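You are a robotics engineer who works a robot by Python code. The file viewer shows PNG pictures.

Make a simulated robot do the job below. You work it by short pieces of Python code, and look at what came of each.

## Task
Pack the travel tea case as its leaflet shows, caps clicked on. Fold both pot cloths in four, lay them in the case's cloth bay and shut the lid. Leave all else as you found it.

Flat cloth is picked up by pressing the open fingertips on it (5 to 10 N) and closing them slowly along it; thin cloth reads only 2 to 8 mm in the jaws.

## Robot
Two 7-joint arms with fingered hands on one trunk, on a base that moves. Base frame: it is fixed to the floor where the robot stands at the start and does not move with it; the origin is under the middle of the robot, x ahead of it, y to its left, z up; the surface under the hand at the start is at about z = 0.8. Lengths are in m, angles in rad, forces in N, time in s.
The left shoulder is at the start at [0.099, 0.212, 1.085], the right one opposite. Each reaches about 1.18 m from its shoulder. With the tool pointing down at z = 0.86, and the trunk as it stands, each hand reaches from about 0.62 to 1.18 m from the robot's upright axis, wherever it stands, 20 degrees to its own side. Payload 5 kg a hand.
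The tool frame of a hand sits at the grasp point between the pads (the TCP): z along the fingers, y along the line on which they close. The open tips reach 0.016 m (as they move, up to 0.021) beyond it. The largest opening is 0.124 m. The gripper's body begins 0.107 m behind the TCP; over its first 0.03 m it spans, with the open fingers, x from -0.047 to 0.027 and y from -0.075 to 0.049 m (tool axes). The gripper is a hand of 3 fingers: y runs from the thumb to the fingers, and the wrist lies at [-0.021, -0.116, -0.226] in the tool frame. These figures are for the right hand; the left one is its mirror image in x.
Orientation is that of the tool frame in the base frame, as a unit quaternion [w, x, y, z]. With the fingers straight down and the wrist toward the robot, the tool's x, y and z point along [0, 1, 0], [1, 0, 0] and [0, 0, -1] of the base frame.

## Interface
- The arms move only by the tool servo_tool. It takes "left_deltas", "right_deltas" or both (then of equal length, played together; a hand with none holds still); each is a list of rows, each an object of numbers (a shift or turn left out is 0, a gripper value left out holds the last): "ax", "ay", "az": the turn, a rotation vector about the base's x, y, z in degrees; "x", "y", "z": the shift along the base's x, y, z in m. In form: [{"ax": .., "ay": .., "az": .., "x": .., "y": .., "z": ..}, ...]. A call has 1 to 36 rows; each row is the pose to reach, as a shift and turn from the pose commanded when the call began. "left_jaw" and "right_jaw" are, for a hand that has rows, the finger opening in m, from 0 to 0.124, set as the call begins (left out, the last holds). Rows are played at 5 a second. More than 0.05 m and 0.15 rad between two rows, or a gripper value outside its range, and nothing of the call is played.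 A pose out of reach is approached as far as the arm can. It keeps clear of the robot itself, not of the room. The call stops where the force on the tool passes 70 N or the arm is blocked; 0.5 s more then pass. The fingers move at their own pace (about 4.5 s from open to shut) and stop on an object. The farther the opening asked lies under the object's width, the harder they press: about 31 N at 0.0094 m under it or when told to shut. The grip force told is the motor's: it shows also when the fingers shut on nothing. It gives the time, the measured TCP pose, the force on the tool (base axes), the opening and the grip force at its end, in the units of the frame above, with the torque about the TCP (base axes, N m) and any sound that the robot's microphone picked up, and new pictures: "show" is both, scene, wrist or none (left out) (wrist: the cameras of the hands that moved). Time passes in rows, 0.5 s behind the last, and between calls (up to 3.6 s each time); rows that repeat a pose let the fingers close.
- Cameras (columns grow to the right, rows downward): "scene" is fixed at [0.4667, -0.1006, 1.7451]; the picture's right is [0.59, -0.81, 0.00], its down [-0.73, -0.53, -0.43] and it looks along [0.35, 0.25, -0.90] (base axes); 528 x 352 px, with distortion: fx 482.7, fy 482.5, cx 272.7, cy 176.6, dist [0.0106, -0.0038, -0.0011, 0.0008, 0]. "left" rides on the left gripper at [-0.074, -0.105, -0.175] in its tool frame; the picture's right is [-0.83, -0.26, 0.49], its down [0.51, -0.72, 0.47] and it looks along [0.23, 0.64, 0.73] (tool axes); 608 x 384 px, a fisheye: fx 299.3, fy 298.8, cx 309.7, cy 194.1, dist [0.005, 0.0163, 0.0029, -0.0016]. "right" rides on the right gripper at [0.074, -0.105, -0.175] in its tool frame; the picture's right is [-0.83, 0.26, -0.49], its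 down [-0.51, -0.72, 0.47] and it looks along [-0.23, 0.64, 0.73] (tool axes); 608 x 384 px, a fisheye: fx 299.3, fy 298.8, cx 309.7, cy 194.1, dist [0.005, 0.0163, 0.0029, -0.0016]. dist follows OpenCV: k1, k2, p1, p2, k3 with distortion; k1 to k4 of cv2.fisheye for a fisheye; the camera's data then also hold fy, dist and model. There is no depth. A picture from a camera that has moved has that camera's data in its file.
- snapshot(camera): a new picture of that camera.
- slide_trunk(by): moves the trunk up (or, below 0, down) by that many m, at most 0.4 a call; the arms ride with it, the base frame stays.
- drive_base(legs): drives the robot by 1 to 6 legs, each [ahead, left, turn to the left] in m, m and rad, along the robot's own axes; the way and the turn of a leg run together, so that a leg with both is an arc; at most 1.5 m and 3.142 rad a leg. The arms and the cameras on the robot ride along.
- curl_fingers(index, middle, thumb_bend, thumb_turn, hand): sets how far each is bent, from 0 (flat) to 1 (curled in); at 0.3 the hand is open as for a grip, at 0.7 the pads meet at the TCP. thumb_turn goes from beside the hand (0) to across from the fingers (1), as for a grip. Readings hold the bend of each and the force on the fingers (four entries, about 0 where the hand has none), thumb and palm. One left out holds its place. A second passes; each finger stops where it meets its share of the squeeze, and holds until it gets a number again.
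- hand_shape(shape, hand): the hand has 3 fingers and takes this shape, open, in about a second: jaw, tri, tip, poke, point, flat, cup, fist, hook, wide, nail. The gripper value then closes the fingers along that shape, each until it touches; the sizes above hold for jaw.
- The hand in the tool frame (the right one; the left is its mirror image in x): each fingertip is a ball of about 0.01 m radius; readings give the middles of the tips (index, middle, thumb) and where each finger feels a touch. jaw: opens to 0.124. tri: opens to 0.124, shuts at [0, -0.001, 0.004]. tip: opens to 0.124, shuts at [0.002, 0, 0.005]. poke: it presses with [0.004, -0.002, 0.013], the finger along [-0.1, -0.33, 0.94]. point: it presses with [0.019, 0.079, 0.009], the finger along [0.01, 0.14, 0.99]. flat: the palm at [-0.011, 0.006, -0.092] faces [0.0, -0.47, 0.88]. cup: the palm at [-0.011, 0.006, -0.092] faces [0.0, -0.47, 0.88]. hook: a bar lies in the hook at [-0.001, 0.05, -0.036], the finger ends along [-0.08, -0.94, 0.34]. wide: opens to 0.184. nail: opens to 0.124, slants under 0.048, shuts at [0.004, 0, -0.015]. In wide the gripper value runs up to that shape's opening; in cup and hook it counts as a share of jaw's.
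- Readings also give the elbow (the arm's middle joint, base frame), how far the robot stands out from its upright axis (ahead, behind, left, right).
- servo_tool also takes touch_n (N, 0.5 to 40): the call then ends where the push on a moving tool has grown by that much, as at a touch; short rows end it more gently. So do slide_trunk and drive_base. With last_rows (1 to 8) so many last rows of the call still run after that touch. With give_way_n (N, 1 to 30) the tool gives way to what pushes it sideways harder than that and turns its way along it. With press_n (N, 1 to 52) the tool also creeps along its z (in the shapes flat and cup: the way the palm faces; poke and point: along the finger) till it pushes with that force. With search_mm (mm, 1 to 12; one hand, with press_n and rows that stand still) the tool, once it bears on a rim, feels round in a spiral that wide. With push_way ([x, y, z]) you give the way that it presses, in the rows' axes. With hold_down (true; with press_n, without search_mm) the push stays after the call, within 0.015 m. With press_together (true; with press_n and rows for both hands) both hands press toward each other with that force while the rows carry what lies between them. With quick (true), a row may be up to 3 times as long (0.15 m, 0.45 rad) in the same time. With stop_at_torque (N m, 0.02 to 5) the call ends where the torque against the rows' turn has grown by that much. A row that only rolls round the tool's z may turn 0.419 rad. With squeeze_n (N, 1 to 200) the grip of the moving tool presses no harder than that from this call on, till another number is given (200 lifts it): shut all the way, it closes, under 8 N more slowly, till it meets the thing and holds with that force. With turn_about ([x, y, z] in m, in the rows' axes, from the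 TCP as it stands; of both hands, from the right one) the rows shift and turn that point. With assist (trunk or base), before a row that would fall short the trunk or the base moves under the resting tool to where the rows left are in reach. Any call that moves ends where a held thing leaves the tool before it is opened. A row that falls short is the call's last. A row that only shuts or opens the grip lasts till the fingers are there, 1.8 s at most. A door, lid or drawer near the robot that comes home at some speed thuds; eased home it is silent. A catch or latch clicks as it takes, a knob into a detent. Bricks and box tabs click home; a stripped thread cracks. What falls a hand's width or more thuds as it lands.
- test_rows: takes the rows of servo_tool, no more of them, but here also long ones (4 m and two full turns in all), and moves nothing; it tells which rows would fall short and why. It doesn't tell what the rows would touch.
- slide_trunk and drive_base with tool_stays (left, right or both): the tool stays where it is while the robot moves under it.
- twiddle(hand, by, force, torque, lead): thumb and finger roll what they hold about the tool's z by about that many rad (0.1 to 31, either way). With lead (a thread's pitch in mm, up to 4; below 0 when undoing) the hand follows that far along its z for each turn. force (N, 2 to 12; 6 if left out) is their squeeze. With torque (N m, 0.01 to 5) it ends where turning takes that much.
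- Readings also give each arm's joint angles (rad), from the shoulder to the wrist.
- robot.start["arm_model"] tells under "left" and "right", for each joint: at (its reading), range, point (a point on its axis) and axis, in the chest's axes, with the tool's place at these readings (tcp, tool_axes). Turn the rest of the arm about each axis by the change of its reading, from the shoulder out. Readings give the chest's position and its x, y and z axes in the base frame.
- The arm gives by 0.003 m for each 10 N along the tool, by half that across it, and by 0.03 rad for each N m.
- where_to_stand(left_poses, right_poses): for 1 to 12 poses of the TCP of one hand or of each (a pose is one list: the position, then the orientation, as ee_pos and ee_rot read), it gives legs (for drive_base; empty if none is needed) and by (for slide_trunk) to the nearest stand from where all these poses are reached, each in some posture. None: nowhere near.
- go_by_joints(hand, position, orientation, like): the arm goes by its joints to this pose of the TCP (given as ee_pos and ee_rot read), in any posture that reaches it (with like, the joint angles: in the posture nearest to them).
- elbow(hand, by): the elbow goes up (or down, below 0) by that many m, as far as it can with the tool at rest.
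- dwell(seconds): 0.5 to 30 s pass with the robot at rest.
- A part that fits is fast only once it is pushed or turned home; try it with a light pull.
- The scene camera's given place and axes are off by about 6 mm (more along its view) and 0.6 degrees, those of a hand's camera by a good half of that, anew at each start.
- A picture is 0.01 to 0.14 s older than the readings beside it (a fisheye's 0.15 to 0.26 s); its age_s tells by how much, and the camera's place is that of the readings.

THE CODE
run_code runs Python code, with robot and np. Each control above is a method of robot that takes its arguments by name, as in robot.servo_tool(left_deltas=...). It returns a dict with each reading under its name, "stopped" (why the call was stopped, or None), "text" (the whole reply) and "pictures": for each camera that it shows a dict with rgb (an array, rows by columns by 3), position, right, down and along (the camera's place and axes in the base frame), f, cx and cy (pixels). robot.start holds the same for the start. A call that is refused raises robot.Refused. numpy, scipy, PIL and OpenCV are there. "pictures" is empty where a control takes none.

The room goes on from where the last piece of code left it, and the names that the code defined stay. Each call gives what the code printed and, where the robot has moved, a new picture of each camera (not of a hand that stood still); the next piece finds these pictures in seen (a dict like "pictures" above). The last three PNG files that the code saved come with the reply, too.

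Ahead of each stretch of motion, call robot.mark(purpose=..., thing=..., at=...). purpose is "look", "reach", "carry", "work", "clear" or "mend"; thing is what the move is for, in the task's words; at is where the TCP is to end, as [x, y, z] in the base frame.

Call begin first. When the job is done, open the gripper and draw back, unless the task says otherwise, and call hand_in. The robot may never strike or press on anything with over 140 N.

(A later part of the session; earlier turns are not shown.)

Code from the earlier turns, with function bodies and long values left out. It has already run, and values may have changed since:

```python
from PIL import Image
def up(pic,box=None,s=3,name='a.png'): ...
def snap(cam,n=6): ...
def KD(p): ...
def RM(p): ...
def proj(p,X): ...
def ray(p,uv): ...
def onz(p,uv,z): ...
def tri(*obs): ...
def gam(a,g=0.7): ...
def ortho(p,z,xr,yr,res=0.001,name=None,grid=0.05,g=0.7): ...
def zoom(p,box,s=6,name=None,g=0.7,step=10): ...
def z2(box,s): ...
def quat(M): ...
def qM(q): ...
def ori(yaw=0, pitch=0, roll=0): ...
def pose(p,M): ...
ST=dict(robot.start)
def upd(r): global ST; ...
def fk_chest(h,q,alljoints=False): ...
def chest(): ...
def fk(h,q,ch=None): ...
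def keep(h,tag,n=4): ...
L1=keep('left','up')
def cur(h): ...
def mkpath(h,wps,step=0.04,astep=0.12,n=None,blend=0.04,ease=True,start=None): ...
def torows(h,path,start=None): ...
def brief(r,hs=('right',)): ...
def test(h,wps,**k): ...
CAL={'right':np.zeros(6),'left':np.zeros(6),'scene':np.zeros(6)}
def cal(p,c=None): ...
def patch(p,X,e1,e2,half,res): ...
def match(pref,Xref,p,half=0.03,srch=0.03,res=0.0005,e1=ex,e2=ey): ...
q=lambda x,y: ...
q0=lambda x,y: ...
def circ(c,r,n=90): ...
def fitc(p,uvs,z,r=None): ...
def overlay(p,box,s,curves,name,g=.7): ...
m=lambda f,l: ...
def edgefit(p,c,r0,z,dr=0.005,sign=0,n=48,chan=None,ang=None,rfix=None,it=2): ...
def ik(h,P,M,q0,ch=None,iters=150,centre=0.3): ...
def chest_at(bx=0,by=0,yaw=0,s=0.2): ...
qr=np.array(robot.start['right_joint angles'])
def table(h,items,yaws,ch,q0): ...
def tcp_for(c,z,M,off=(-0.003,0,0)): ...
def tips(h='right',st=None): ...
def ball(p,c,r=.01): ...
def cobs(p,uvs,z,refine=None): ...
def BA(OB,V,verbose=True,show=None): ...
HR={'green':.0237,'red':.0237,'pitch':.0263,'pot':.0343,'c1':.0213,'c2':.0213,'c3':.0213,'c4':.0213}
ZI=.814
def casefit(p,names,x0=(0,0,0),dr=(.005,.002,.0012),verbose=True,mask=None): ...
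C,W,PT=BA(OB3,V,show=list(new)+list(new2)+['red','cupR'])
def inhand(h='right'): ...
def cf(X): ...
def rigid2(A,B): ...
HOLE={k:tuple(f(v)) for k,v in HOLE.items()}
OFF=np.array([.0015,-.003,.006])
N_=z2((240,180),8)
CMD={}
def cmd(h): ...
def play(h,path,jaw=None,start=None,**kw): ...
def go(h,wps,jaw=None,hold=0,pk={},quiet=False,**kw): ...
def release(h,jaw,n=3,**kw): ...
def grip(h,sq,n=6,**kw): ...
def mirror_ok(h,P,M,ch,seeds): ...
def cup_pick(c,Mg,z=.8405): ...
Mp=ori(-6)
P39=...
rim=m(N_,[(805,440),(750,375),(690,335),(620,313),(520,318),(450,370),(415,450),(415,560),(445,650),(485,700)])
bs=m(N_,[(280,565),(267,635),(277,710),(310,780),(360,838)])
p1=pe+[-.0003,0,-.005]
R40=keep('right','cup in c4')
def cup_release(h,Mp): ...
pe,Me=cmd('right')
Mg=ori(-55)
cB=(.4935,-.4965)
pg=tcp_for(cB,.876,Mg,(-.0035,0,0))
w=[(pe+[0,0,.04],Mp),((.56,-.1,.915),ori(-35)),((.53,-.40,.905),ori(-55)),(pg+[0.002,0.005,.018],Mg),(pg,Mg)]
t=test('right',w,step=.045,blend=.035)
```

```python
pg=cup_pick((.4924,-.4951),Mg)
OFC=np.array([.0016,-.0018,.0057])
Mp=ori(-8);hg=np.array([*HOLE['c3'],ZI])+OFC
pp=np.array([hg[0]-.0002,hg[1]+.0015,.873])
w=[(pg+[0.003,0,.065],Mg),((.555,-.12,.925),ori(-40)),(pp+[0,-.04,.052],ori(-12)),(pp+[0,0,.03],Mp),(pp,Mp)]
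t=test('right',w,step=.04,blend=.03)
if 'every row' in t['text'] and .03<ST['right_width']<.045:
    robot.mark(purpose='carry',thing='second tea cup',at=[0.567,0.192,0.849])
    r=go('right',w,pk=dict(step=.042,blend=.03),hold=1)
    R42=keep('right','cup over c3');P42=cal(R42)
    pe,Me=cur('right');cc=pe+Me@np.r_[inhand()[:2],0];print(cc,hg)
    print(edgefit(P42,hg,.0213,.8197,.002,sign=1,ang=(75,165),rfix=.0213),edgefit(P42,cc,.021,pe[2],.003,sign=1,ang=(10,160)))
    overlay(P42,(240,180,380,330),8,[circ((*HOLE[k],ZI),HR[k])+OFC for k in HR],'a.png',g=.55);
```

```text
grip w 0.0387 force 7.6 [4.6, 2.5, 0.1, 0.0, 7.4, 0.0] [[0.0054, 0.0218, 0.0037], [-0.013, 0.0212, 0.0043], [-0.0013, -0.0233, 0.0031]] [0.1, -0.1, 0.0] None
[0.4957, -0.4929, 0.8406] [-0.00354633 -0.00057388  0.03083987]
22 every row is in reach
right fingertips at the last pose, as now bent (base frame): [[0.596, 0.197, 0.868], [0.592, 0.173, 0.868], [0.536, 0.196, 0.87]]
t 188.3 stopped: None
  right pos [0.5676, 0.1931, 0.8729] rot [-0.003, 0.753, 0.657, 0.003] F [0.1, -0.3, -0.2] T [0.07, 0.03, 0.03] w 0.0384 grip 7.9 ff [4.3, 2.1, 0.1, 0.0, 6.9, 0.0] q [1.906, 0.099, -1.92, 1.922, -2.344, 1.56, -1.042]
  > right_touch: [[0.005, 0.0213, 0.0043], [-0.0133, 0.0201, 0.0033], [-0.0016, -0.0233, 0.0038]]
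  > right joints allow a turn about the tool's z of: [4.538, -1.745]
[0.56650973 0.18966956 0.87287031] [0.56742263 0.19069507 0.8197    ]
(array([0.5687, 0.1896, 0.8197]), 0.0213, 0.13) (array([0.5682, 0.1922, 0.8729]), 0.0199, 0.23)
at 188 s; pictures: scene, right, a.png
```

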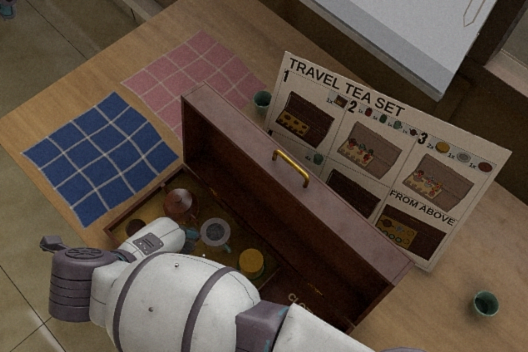

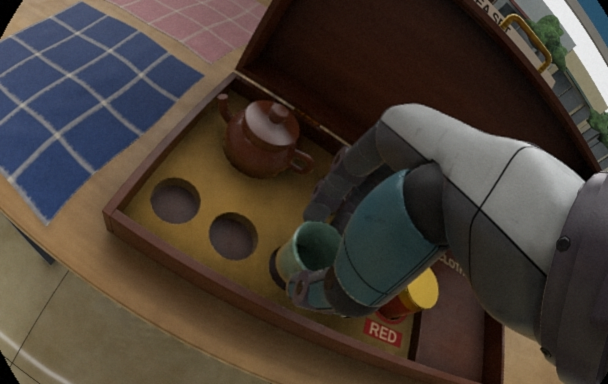

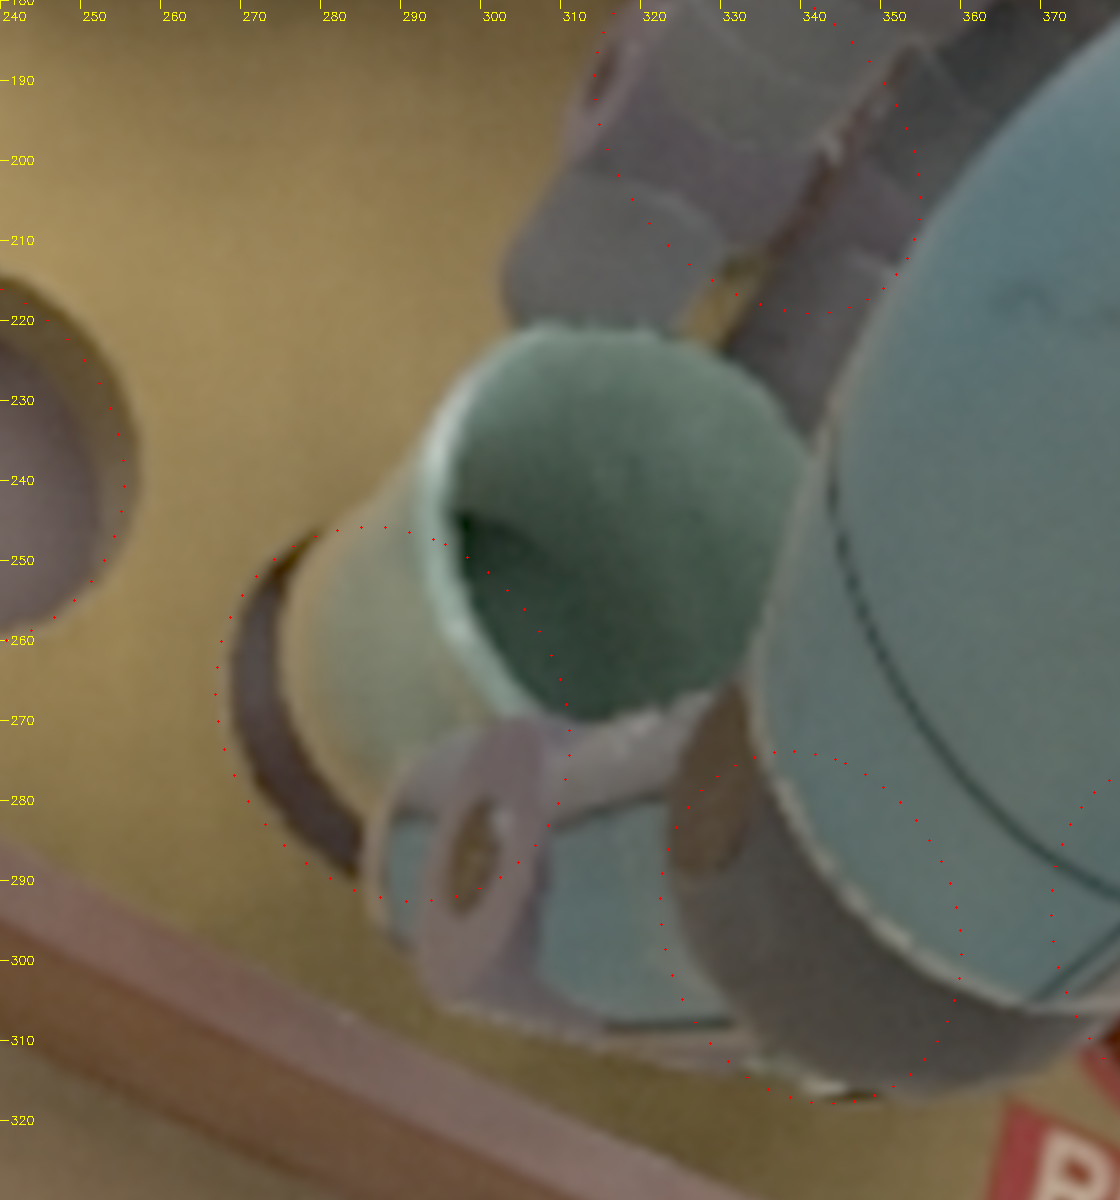

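```python
CMD['right']=None
pe,Me=cur('right');p1=pe+[.0003,-.0008,-.005]
r=go('right',[(p1,Mp),((p1[0],p1[1],.845),Mp)],pk=dict(step=.004,blend=0,ease=False),touch_n=2.5)
R43=keep('right','cup in c3');zoom(R43,(240,180,380,330),5,'b.png',g=.55);
if r['right_ee_pos'][2]<.852:
    robot.mark(purpose='clear',thing='second tea cup',at=[0.567,0.19,0.9])
    cup_release('right',Mp)
    pe,Me=cmd('right');Mg=ori(-20);cC=(.8533,-.3353)
    pg=tcp_for(cC,.876,Mg,(-.0035,0,0))
    w=[(pe+[0,0,.04],Mp),((.56,-.1,.915),ori(-20)),((.61,-.29,.915),ori(-22)),((.76,-.375,.905),Mg),(pg+[-0.005,-0.005,.018],Mg),(pg,Mg)]
    t=test('right',w,step=.045,blend=.035)
    if 'every row' in t['text']:
        path=mkpath('right',w,step=.045,blend=.04,start=cmd('right'))
        robot.mark(purpose='reach',thing='third tea cup',at=[.854,-.332,.841])
        r=play('right',path+path[-1:],jaw=.062);brief(r)
        R44=keep('right','cupC above');P44=cal(R44);S12=keep('scene','cup c3',8)
        print(edgefit(P44,cC,.021,.841,.004,sign=1,ang=(-100,110)))
        overlay(P44,(220,170,380,340),6,[circ((*cC,.841),.0234),circ((*cC,.80),.0203)],'a.png',g=.55);zoom(S12,(90,150,310,352),5,'c.png')
```

```text
t 190.5 stopped: stopped in row 7 (right hand): the force on the tool changed by as much as was asked; the commanded pose now lies on the row's line, as far along as the tool got
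  right pos [0.5682, 0.1919, 0.8479] rot [0.0, 0.757, 0.653, -0.001] F [0.5, 0.6, 0.5] T [0.02, -0.04, -0.02] w 0.0384 grip 8.4 ff [4.8, 2.5, 0.0, 0.0, 9.9, 0.0] q [1.878, 0.086, -1.948, 1.892, -2.367, 1.553, -1.031]
  > right_touch: [[0.0048, 0.0214, 0.0042], [-0.0134, 0.02, 0.0036], [0.0004, -0.0264, 0.0038]]
  > right joints allow a turn about the tool's z of: [5.236, -1.745]
  > stopped in row 7 (right hand): the force on the tool changed by as much as was asked; the commanded pose now lies on the row's line, as far along as the tool got
released None [-0.2, -0.3, -0.2] [0.0, 0.0, 0.0, 0.1, 0.1, 0.0] []
21 every row is in reach
right fingertips at the last pose, as now bent (base frame): [[0.889, -0.335, 0.871], [0.88, -0.358, 0.871], [0.822, -0.319, 0.873]]
t 196.8 stopped: None
  right pos [0.8546, -0.3325, 0.8764] rot [0.002, 0.817, 0.577, -0.002] F [-0.1, -0.1, 0.3] T [0.04, 0.0, 0.01] w 0.0602 grip 0.0 ff [0.0, 0.1, 0.1, 0.0, 0.0, 0.1] q [2.047, 0.82, -2.079, 1.545, -2.227, 0.902, -1.707]
  > right joints allow a turn about the tool's z of: [2.443, -0.698]
(array([ 0.855 , -0.3354,  0.841 ]), 0.021, 0.43)
at 197 s; pictures: scene, right, b.png, a.png, c.png
```

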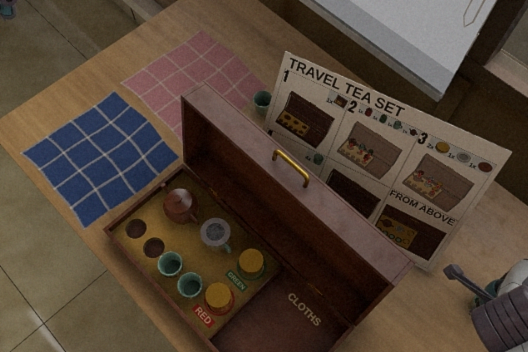

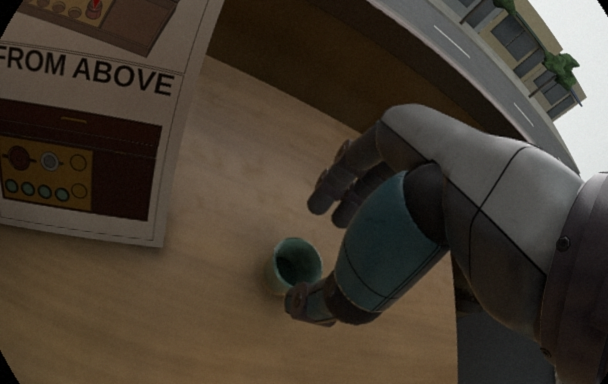

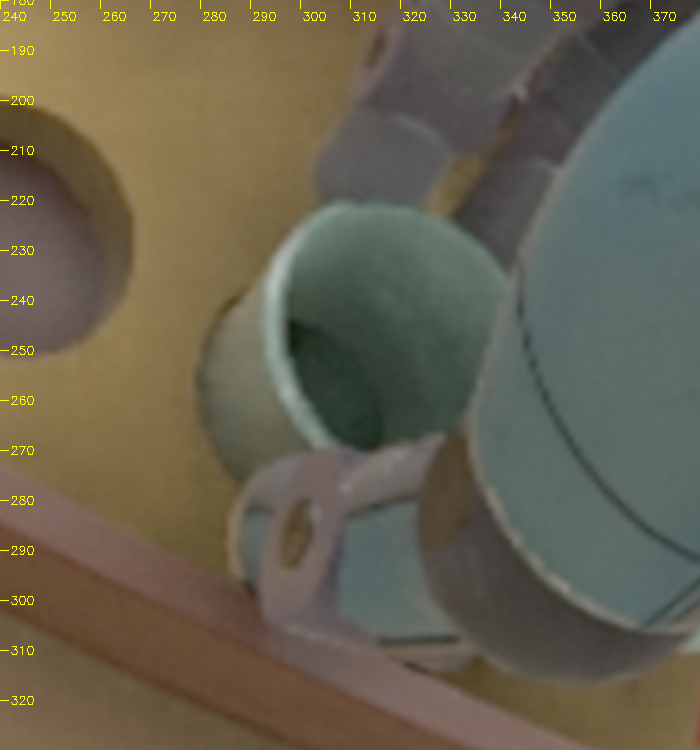

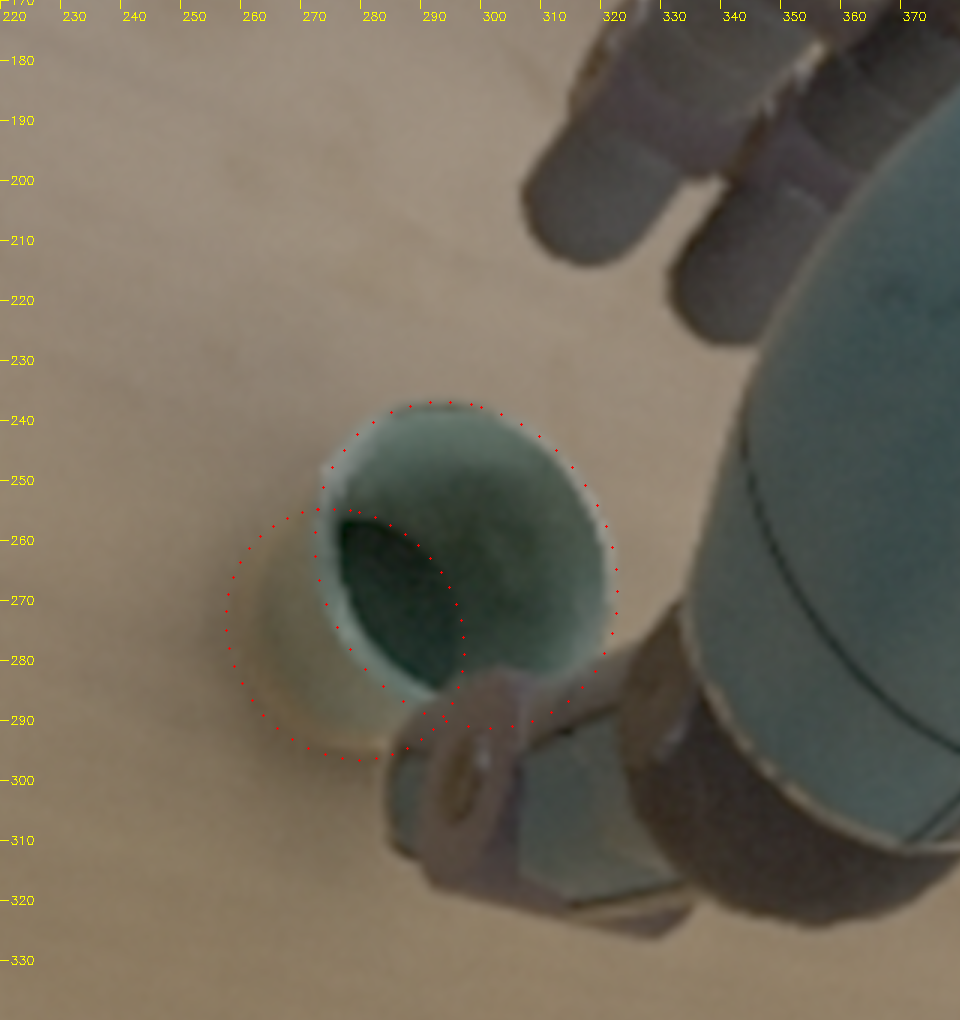

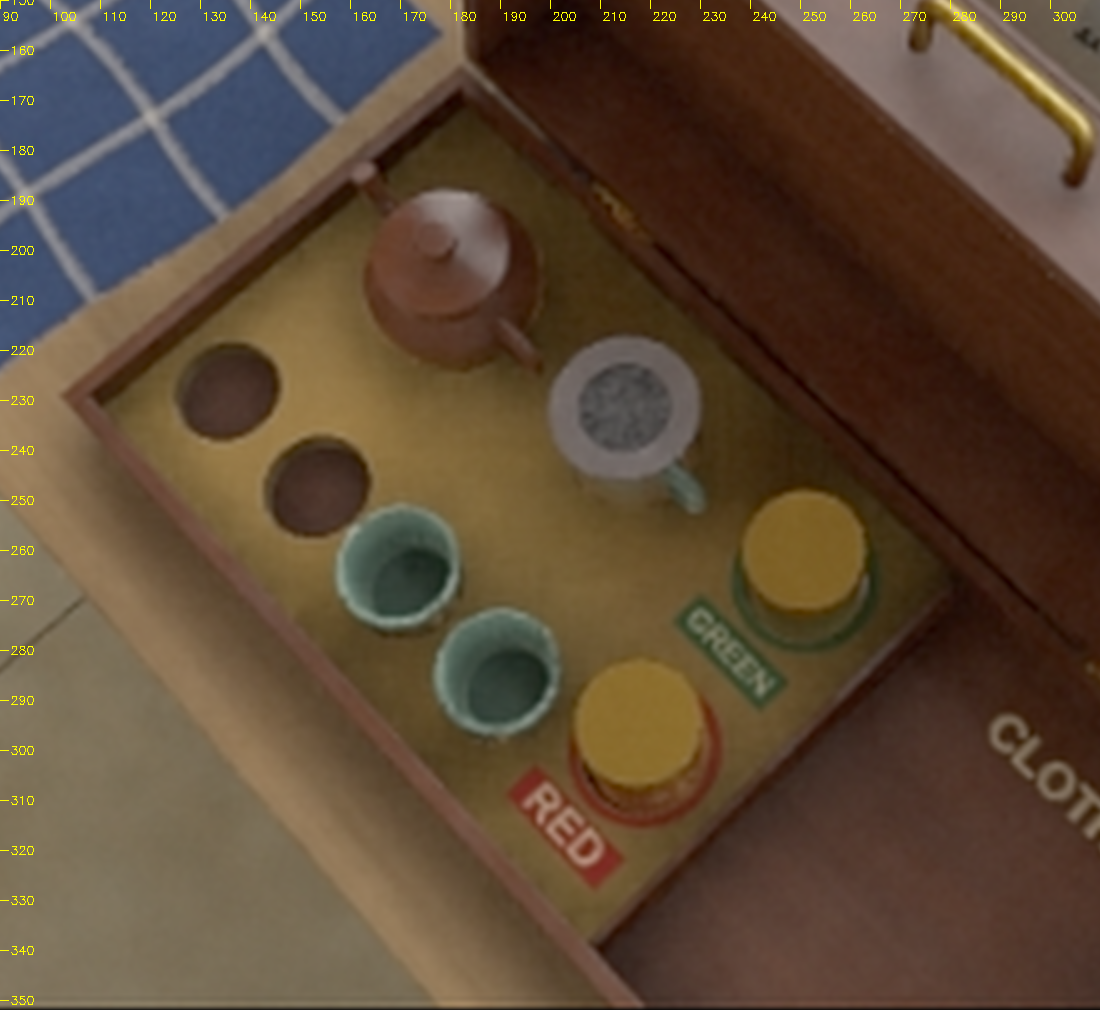

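```python
pg=cup_pick((.8545,-.3355),Mg,.8415)
OFC=np.array([.0026,-.003,.0057])
Mp=ori(-18);hg=np.array([*HOLE['c2'],ZI])+OFC
pp=np.array([hg[0]+.0003,hg[1]+.0022,.873])
w=[(pg+[-0.005,-.005,.065],Mg),((.76,-.375,.92),Mg),((.60,-.28,.925),ori(-22)),((.555,-.08,.925),ori(-20)),(pp+[-.005,-.04,.052],Mp),(pp+[0,0,.03],Mp),(pp,Mp)]
t=test('right',w,step=.042,blend=.035)
if 'every row' in t['text'] and .03<ST['right_width']<.045:
    robot.mark(purpose='carry',thing='third tea cup',at=[0.577,0.248,0.849])
    r=go('right',w,pk=dict(step=.042,blend=.035),hold=1)
    R45=keep('right','cup over c2');P45=cal(R45)
    pe,Me=cur('right');cc=pe+Me@np.r_[inhand()[:2],0];print(cc,hg)
    print(edgefit(P45,hg,.0213,.8197,.002,sign=1,ang=(65,155),rfix=.0213),edgefit(P45,cc,.021,pe[2],.003,sign=1,ang=(0,150)))
    overlay(P45,(240,180,380,330),8,[circ((*HOLE[k],ZI),HR[k])+OFC for k in HR],'a.png',g=.55);
```

```text
grip w 0.0394 force 6.0 [3.9, 0.9, 0.1, 0.1, 4.5, 0.0] [[0.0049, 0.0197, 0.0044], [-0.0126, 0.0189, 0.0039], [-0.0015, -0.025, 0.0027]] [-0.2, 0.0, -0.1] None
[0.8553, -0.3324, 0.8413] [-0.00627169 -0.00210283  0.03138999]
24 every row is in reach
right fingertips at the last pose, as now bent (base frame): [[0.604, 0.248, 0.868], [0.598, 0.224, 0.869], [0.546, 0.259, 0.87]]
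t 205.9 stopped: None
  right pos [0.5767, 0.2484, 0.8728] rot [0.002, 0.808, 0.589, -0.001] F [-0.5, -0.1, -0.9] T [0.03, -0.12, 0.01] w 0.0381 grip 7.5 ff [5.4, 1.6, 0.0, 0.0, 7.0, 0.1] q [1.817, -0.031, -1.824, 1.742, -2.314, 1.714, -0.997]
  > right_touch: [[0.0057, 0.0196, 0.0038], [-0.0143, 0.019, 0.0039], [-0.0026, -0.025, 0.0029]]
  > right joints allow a turn about the tool's z of: [4.363, -1.571]
[0.57320096 0.24463369 0.87281402] [0.57684437 0.24633215 0.8197    ]
(array([0.5768, 0.2458, 0.8197]), 0.0213, 0.12) (array([0.5752, 0.2475, 0.8728]), 0.02, 0.15)
at 206 s; pictures: scene, right, a.png
```

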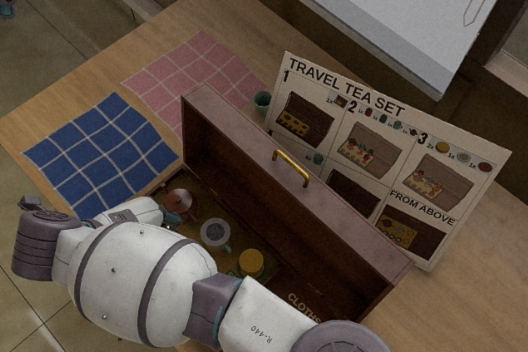

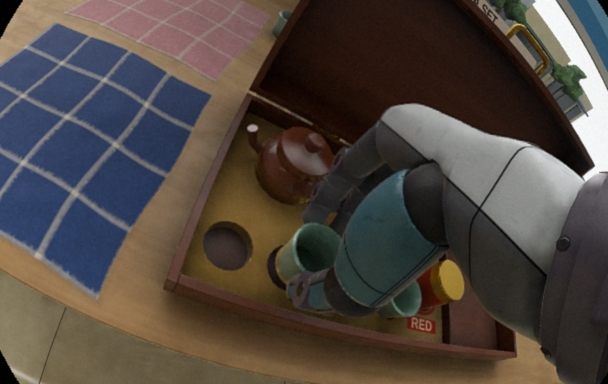

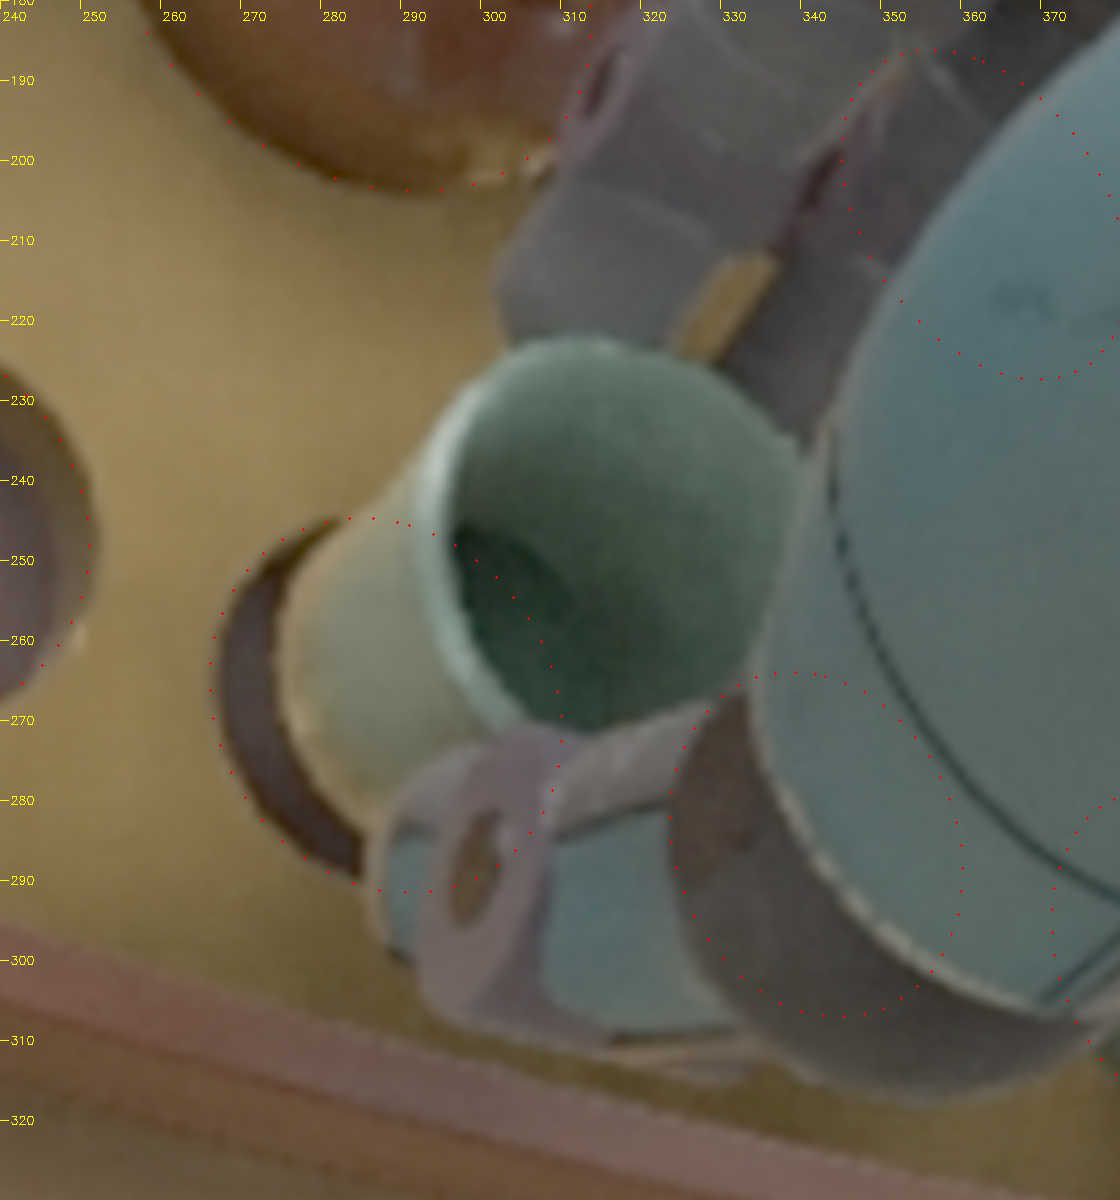

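```python
CMD['right']=None
pe,Me=cur('right');p1=pe+[.0012,-.0001,-.005]
r=go('right',[(p1,Mp),((p1[0],p1[1],.846),Mp)],pk=dict(step=.004,blend=0,ease=False),touch_n=2.5)
R46=keep('right','cup in c2');zoom(R46,(240,150,380,330),5,'b.png',g=.55);
if r['right_ee_pos'][2]<.853:
    robot.mark(purpose='clear',thing='third tea cup',at=[0.577,0.248,0.9])
    cup_release('right',Mp)
```

```text
t 208.1 stopped: stopped in row 7 (right hand): the force on the tool changed by as much as was asked; the commanded pose now lies on the row's line, as far along as the tool got
  right pos [0.5785, 0.2479, 0.8486] rot [0.001, 0.808, 0.589, 0.0] F [0.2, 0.0, -0.5] T [0.03, -0.01, 0.01] w 0.039 grip 8.3 ff [5.1, 1.9, 0.0, 0.1, 7.0, 0.1] q [1.74, -0.023, -1.805, 1.717, -2.393, 1.728, -1.03]
  > right_touch: [[0.0052, 0.0202, 0.0039], [-0.0142, 0.0191, 0.004], [-0.002, -0.0249, 0.0015]]
  > right joints allow a turn about the tool's z of: [4.887, -1.745]
  > stopped in row 7 (right hand): the force on the tool changed by as much as was asked; the commanded pose now lies on the row's line, as far along as the tool got
released None [-0.3, 0.1, 0.1] [0.0, 0.0, 0.0, 0.1, 0.1, 0.1] []
at 209 s; pictures: scene, right, b.png
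```

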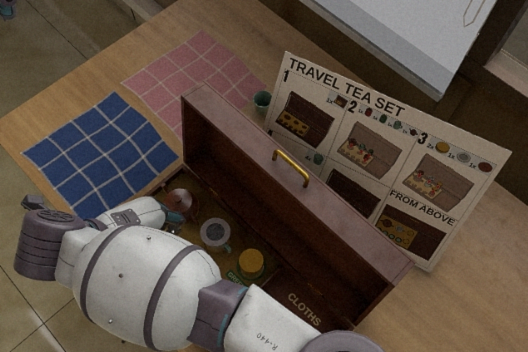

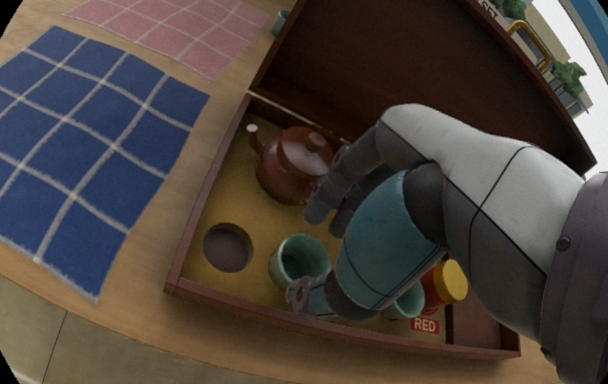

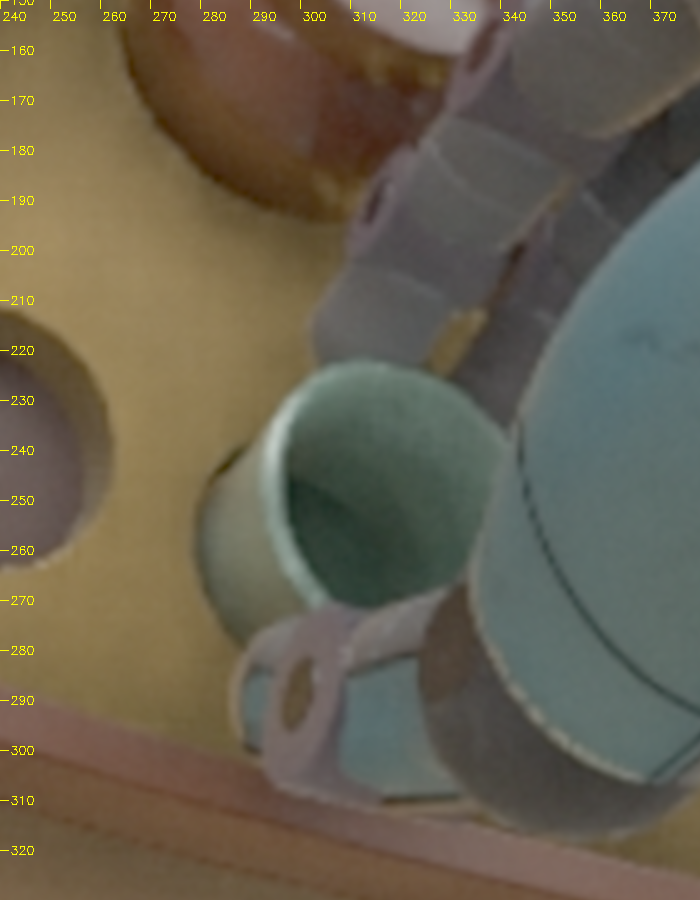

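```python
R47=keep('right','after c2')
for k in C: CAL[k]=C[k]
print('chair',onz(W['L1'],[(110,375),(160,362),(185,376)],0.05))
o1=ortho(W['L1'],.794,(.5,1.15),(.15,.75),.0007,None,.05);o2=ortho(cal(S12),.794,(.5,1.15),(.15,.75),.0007,None,.05)
Image.fromarray(np.hstack([o1,o2])).save('a.png')
zoom(L1,(410,140,520,230),10,'b.png',g=.55)
LP=[('cupL',(.984,.278,.838),-78),('cupLup',(.98,.32,.93),-78),('c1',(.585,.303,.85),-10),('c1up',(.585,.32,.92),-10),('bNL',(.585,.62,.815),-50),('bNLup',(.66,.61,.92),-50),('pNL',(.86,.575,.815),-50)]
RP=[('bNR',(.55,.42,.815),-5),('bNRup',(.63,.41,.92),-5),('bFR',(.75,.385,.815),-5),('pNR',(.83,.385,.815),-10),('bay',(.53,-.06,.825),-10),('bayup',(.6,-.06,.97),-10),('handle',(.77,.07,1.07),-10)]
for stand in((0.02,.36,-10,.2),(0.0,.36,-10,.15),(0.0,.42,-10,.15),(0.02,.42,-10,.2),(0.0,.42,-5,.15),(0,.42,-18,.15)):
    s=str(stand)
    for h,L in(('left',LP),('right',RP)):
        for nm,P,y in L:
            qq,e,mg=ik(h,P,ori(y),ST['left_joint angles'] if h=='left' else qr,chest_at(*stand),60)
            s+=' %s %s'%(nm,'--' if e>.004 else '%.2f/%d'%(mg.min(),mg.argmin()+1))
    print(s)
```

```text
chair [[1.20884808 3.24721996 0.05      ]
 [1.18031106 2.36984032 0.05      ]
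 [1.02101492 2.0846071  0.05      ]]
(0.02, 0.36, -10, 0.2) cupL 0.52/4 cupLup 0.66/6 c1 0.27/4 c1up 0.18/4 bNL 0.37/4 bNLup 0.43/4 pNL 0.89/6 bNR 0.29/5 bNRup 0.41/5 bFR 0.35/5 pNR 0.39/5 bay 0.21/5 bayup 0.33/4 handle 0.67/4
(0.0, 0.36, -10, 0.15) cupL 0.52/4 cupLup 0.61/6 c1 0.24/4 c1up 0.17/4 bNL 0.33/4 bNLup 0.43/4 pNL 0.81/6 bNR 0.35/5 bNRup 0.42/6 bFR 0.37/5 pNR 0.41/5 bay 0.27/4 bayup 0.34/4 handle 0.63/6
(0.0, 0.42, -10, 0.15) cupL 0.35/4 cupLup 0.59/2 c1 0.23/6 c1up 0.22/6 bNL 0.29/4 bNLup 0.39/4 pNL 0.82/6 bNR 0.30/5 bNRup 0.43/4 bFR 0.37/5 pNR 0.41/5 bay 0.34/4 bayup 0.41/4 handle 0.68/6
(0.02, 0.42, -10, 0.2) cupL 0.33/4 cupLup 0.60/2 c1 0.27/6 c1up 0.22/6 bNL 0.32/4 bNLup 0.39/4 pNL 0.89/6 bNR 0.24/5 bNRup 0.39/5 bFR 0.34/5 pNR 0.38/5 bay 0.29/5 bayup 0.40/4 handle 0.69/4
(0.0, 0.42, -5, 0.15) cupL -- cupLup 0.44/2 c1 0.25/6 c1up 0.23/6 bNL 0.33/4 bNLup 0.43/4 pNL 0.80/6 bNR 0.29/4 bNRup 0.38/4 bFR 0.36/5 pNR 0.40/5 bay 0.31/4 bayup 0.37/4 handle 0.67/6
(0, 0.42, -18, 0.15) cupL 0.67/4 cupLup 0.62/6 c1 0.22/6 c1up 0.17/4 bNL 0.24/4 bNLup 0.33/4 pNL 0.87/6 bNR 0.32/5 bNRup 0.48/5 bFR 0.39/5 pNR 0.43/5 bay 0.40/4 bayup 0.48/4 handle 0.70/6
at 209 s; pictures: a.png, b.png
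```

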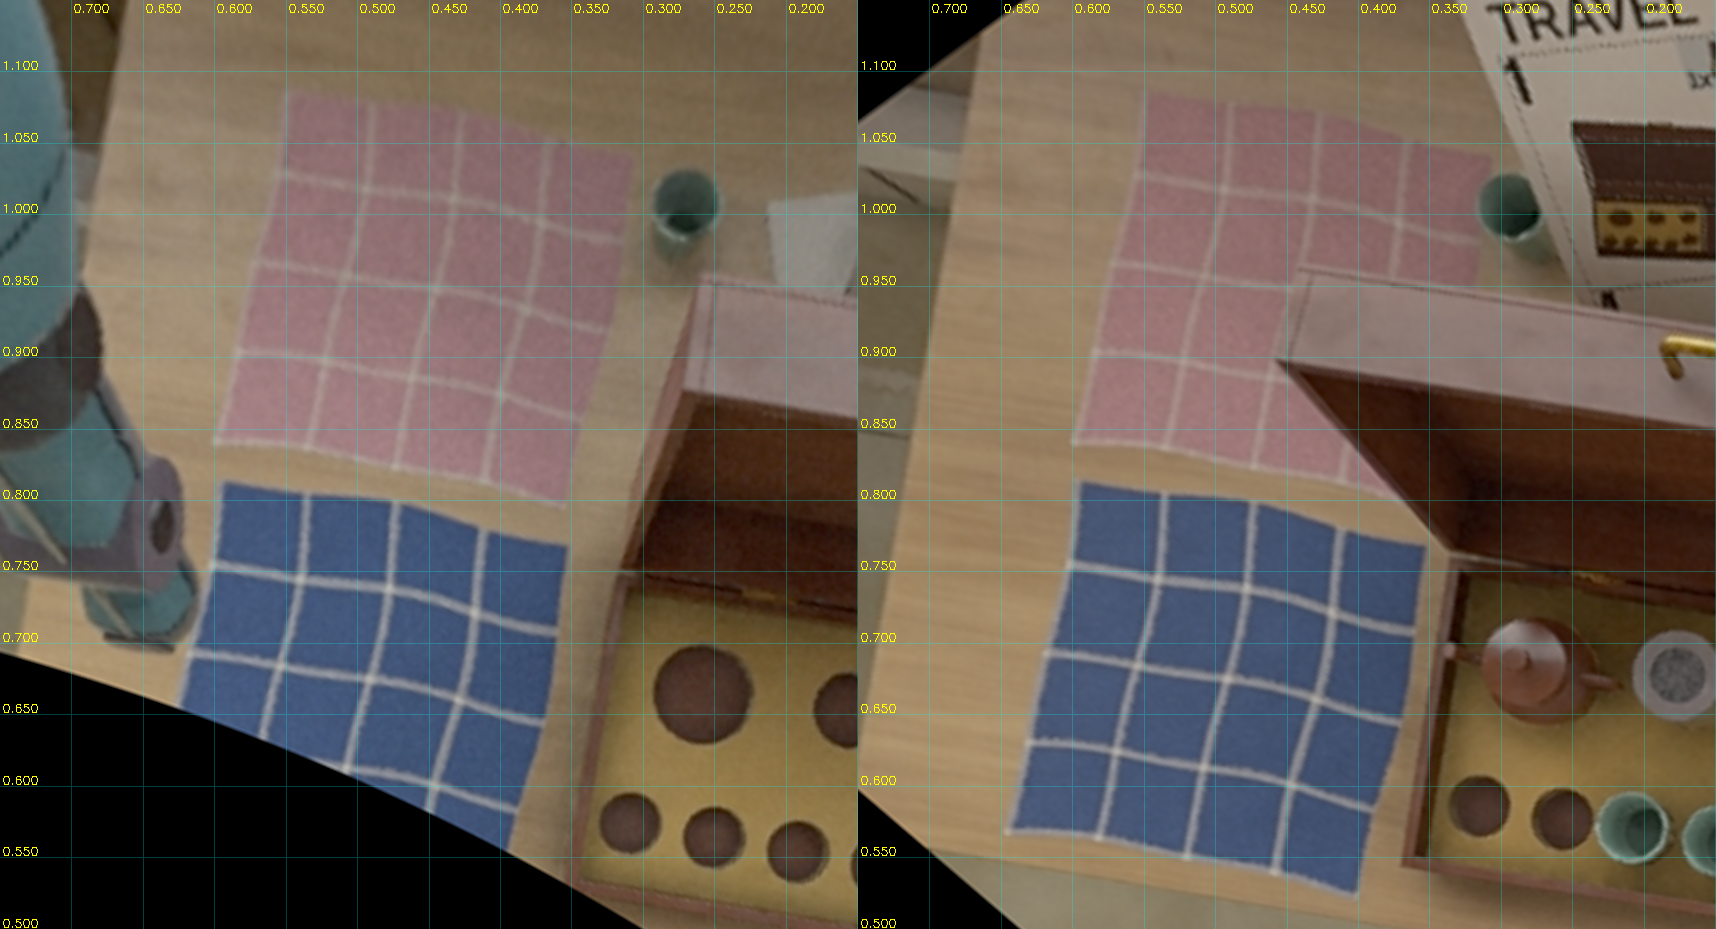

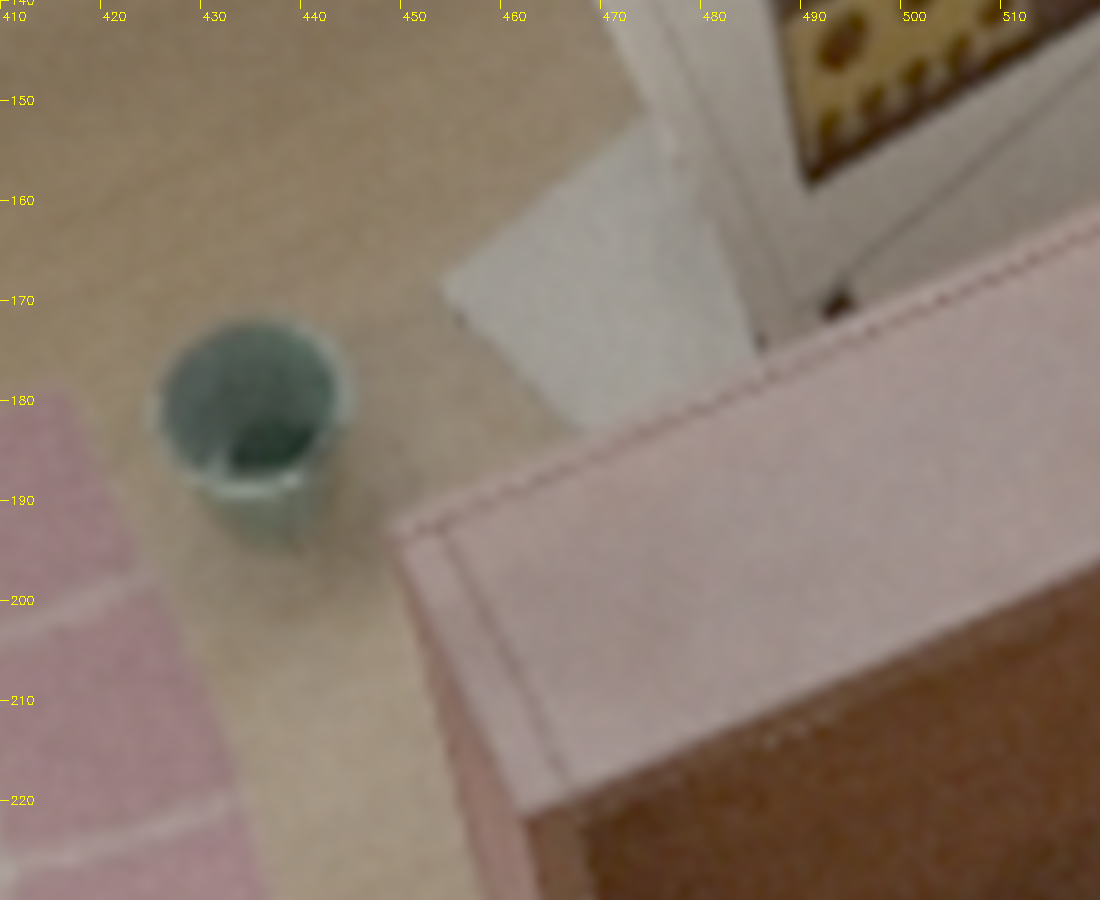

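```python
pe,Me=cmd('right')
w=[(pe+[0,0,.05],Mp),((.58,.0,.95),ori(-15)),((.62,-.25,.97),ori(-5))]
t=test('right',w,step=.045)
robot.mark(purpose='clear',thing='third tea cup',at=[0.62,-0.25,0.97])
r=go('right',w,pk=dict(step=.045,blend=.04),jaw=.05)
robot.mark(purpose='reach',thing='last tea cup',at=[0.85,0.68,1.26])
r=upd(robot.drive_base(legs=[[-0.01,0.38,-0.21]]));CMD={};print(r['text'])
L2=keep('left','after drive');R48=keep('right','after drive');S13=keep('scene','after drive',8)
zoom(S13,(90,150,310,352),5,'c.png');
```

```text
15 every row is in reach
right fingertips at the last pose, as now bent (base frame): [[0.652, -0.244, 0.966], [0.65, -0.269, 0.966], [0.584, -0.247, 0.968]]
t 212.7 stopped: None
  right pos [0.6198, -0.2503, 0.9704] rot [-0.004, 0.738, 0.675, -0.002] F [-0.1, 0.0, -0.1] T [0.0, -0.03, -0.01] w 0.0499 grip 0.0 ff [0.0, 0.0, 0.0, 0.1, 0.0, 0.1] q [2.026, 1.159, -1.85, 2.269, -2.344, 1.203, -1.749]
  > right joints allow a turn about the tool's z of: [5.236, -0.873]
time_s: 216.8
left_ee_pos: [0.8379, 0.6786, 1.261]
left_ee_rot: [0.0, 0.776, 0.631, 0.001]
left_contact_force: [0.2, -0.3, 0.0]
left_ft_torque: [0.04, 0.04, 0.01]
left_width: 0.1238
left_grip_force: 0.1
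left_shape: jaw
left_bend: [0.3, 0.3, 0.3, 0.97]
left_finger forces: [0.1, 0.1, 0.1, 0.1, 0.0, 0.1]
left_fingertips: [[-0.009, 0.071, 0.0042], [0.016, 0.0712, 0.006], [-0.0002, -0.0723, 0.0018]]
left_joint angles: [1.475, 0.981, -0.374, 1.738, 1.058, -1.763, 0.353]
left_elbow: [0.4649, 0.9031, 1.1799]
right_ee_pos: [0.5841, 0.0074, 0.9697]
right_ee_rot: [-0.003, 0.803, 0.596, -0.001]
right_contact_force: [0.5, -0.5, 0.1]
right_ft_torque: [0.08, 0.08, 0.03]
right_width: 0.0499
right_grip_force: 0.1
right_shape: jaw
right_bend: [0.54, 0.54, 0.54, 1.0]
right_finger forces: [0.1, 0.0, 0.1, 0.1, 0.0, 0.0]
right_fingertips: [[0.0078, 0.0341, 0.0052], [-0.0166, 0.0333, 0.004], [0.0004, -0.0364, 0.0034]]
right_joint angles: [2.026, 1.157, -1.85, 2.271, -2.346, 1.206, -1.747]
right_elbow: [0.178, -0.301, 1.285]
trunk travel left (down, up): [-0.474, 0.09]
robot x, y, heading: [0.0318, 0.3788, -0.208]
stands out: [0.82, 0.26, 0.69, 0.72]
chest position: [0.0698, 0.3695, 1.2909]
chest axes: [[0.9005, -0.1871, -0.3924], [0.2038, 0.979, 0.001], [0.384, -0.0809, 0.9198]]
at 217 s; pictures: scene, right, left, c.png
```

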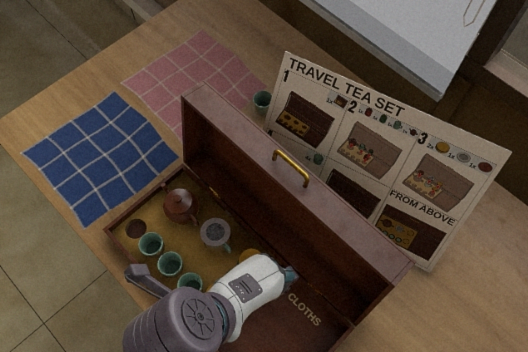

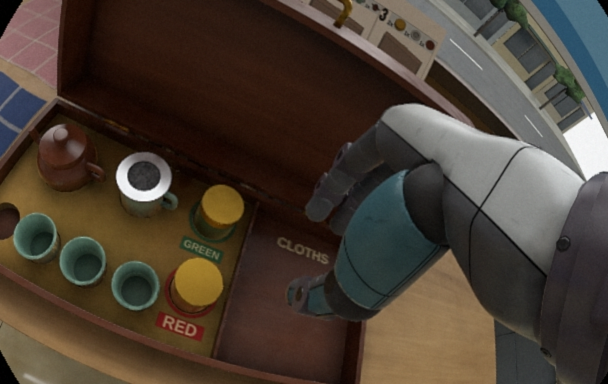

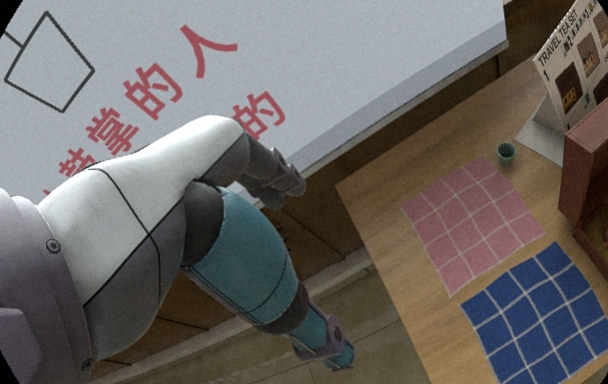

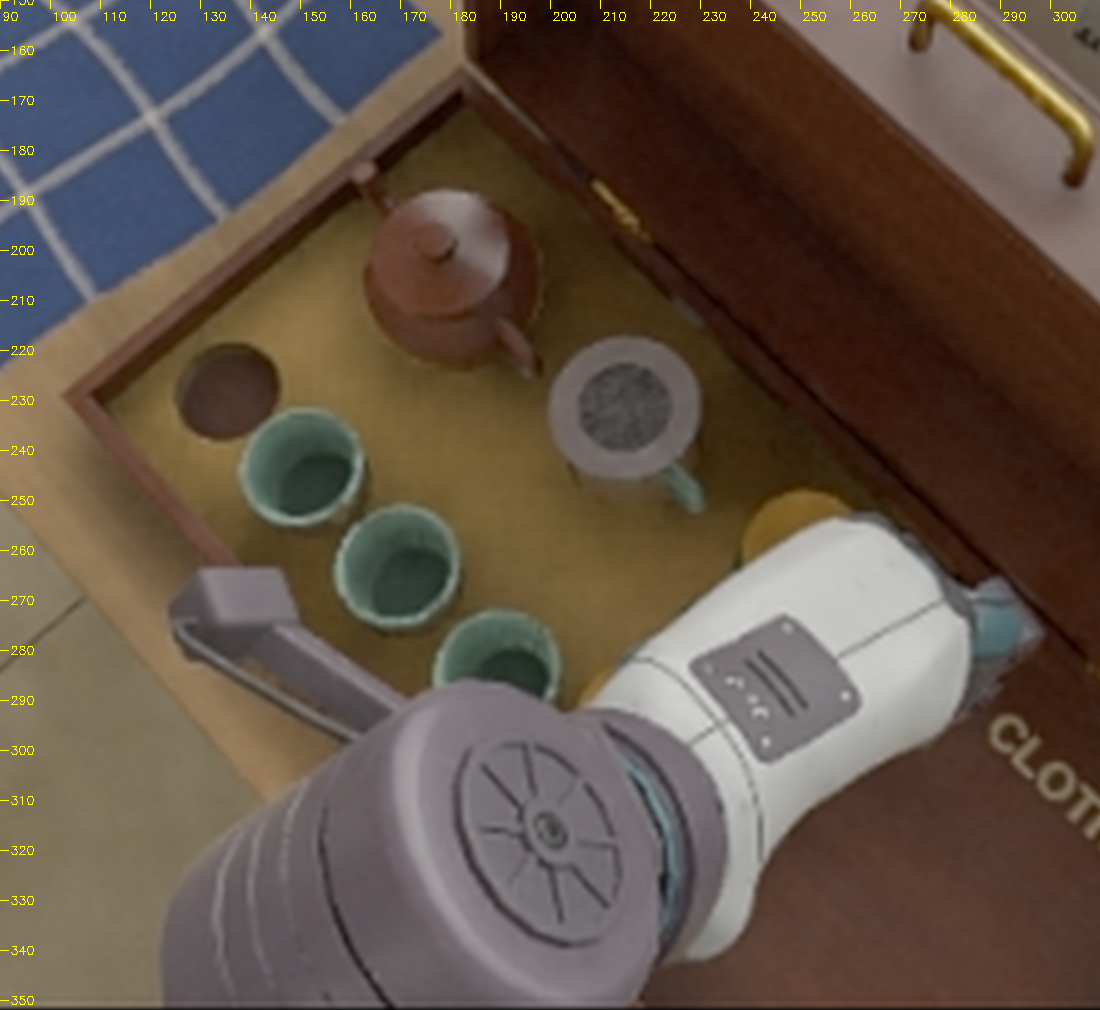

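```python
PL2=cal(L2)
for nm in('b1','b2','b3','b4','p1','p2','p3','p4'):
    X=PT[nm];u,cc,vis=match(W['L1'],X,PL2,.025,.025);print(nm,X.round(4),((onz(PL2,u,X[2])-X)*1000).round(1),round(cc,2))
print(PT['cupL'],PT['leafTL'])
zoom(L2,(480,20,608,230),6,'a.png',g=.55)
PR=cal(R48)
for nm,z,rr in(('red',.8645,.023),('green',.8645,.023)):print(edgefit(PR,np.array(HOLE[nm])+OFF[:2],rr,z,.008,it=3),np.array(HOLE[nm])+OFF[:2])
```

```text
b1 [0.6757 0.4615 0.7948] [-2.5 -2.   0. ] 0.99
b2 [0.6603 0.4259 0.7953] [-2.5 -1.5  0. ] 0.99
b3 [0.7209 0.4187 0.7949] [-2.5 -1.5  0. ] 0.99
b4 [0.7367 0.4783 0.7947] [-3. -2.  0.] 0.99
p1 [1.0126 0.4354 0.7931] [-3.5 -2.5  0. ] 0.94
p2 [1.0178 0.4961 0.7936] [-3.5 -2.5  0. ] 0.94
p3 [0.9566 0.5115 0.7935] [-3.5 -2.5  0. ] 0.91
p4 [0.9966 0.3746 0.793 ] [-4.  -2.5  0. ] 0.93
[0.98248453 0.27623654 0.83280448] [0.96619977 0.21019507 1.0585769 ]
(array([0.5698, 0.0733, 0.8645]), 0.023, 0.16) [0.57219975 0.07465677]
(array([0.6575, 0.0629, 0.8645]), 0.0232, 0.13) [0.66145925 0.06503646]
at 217 s; pictures: a.png
```

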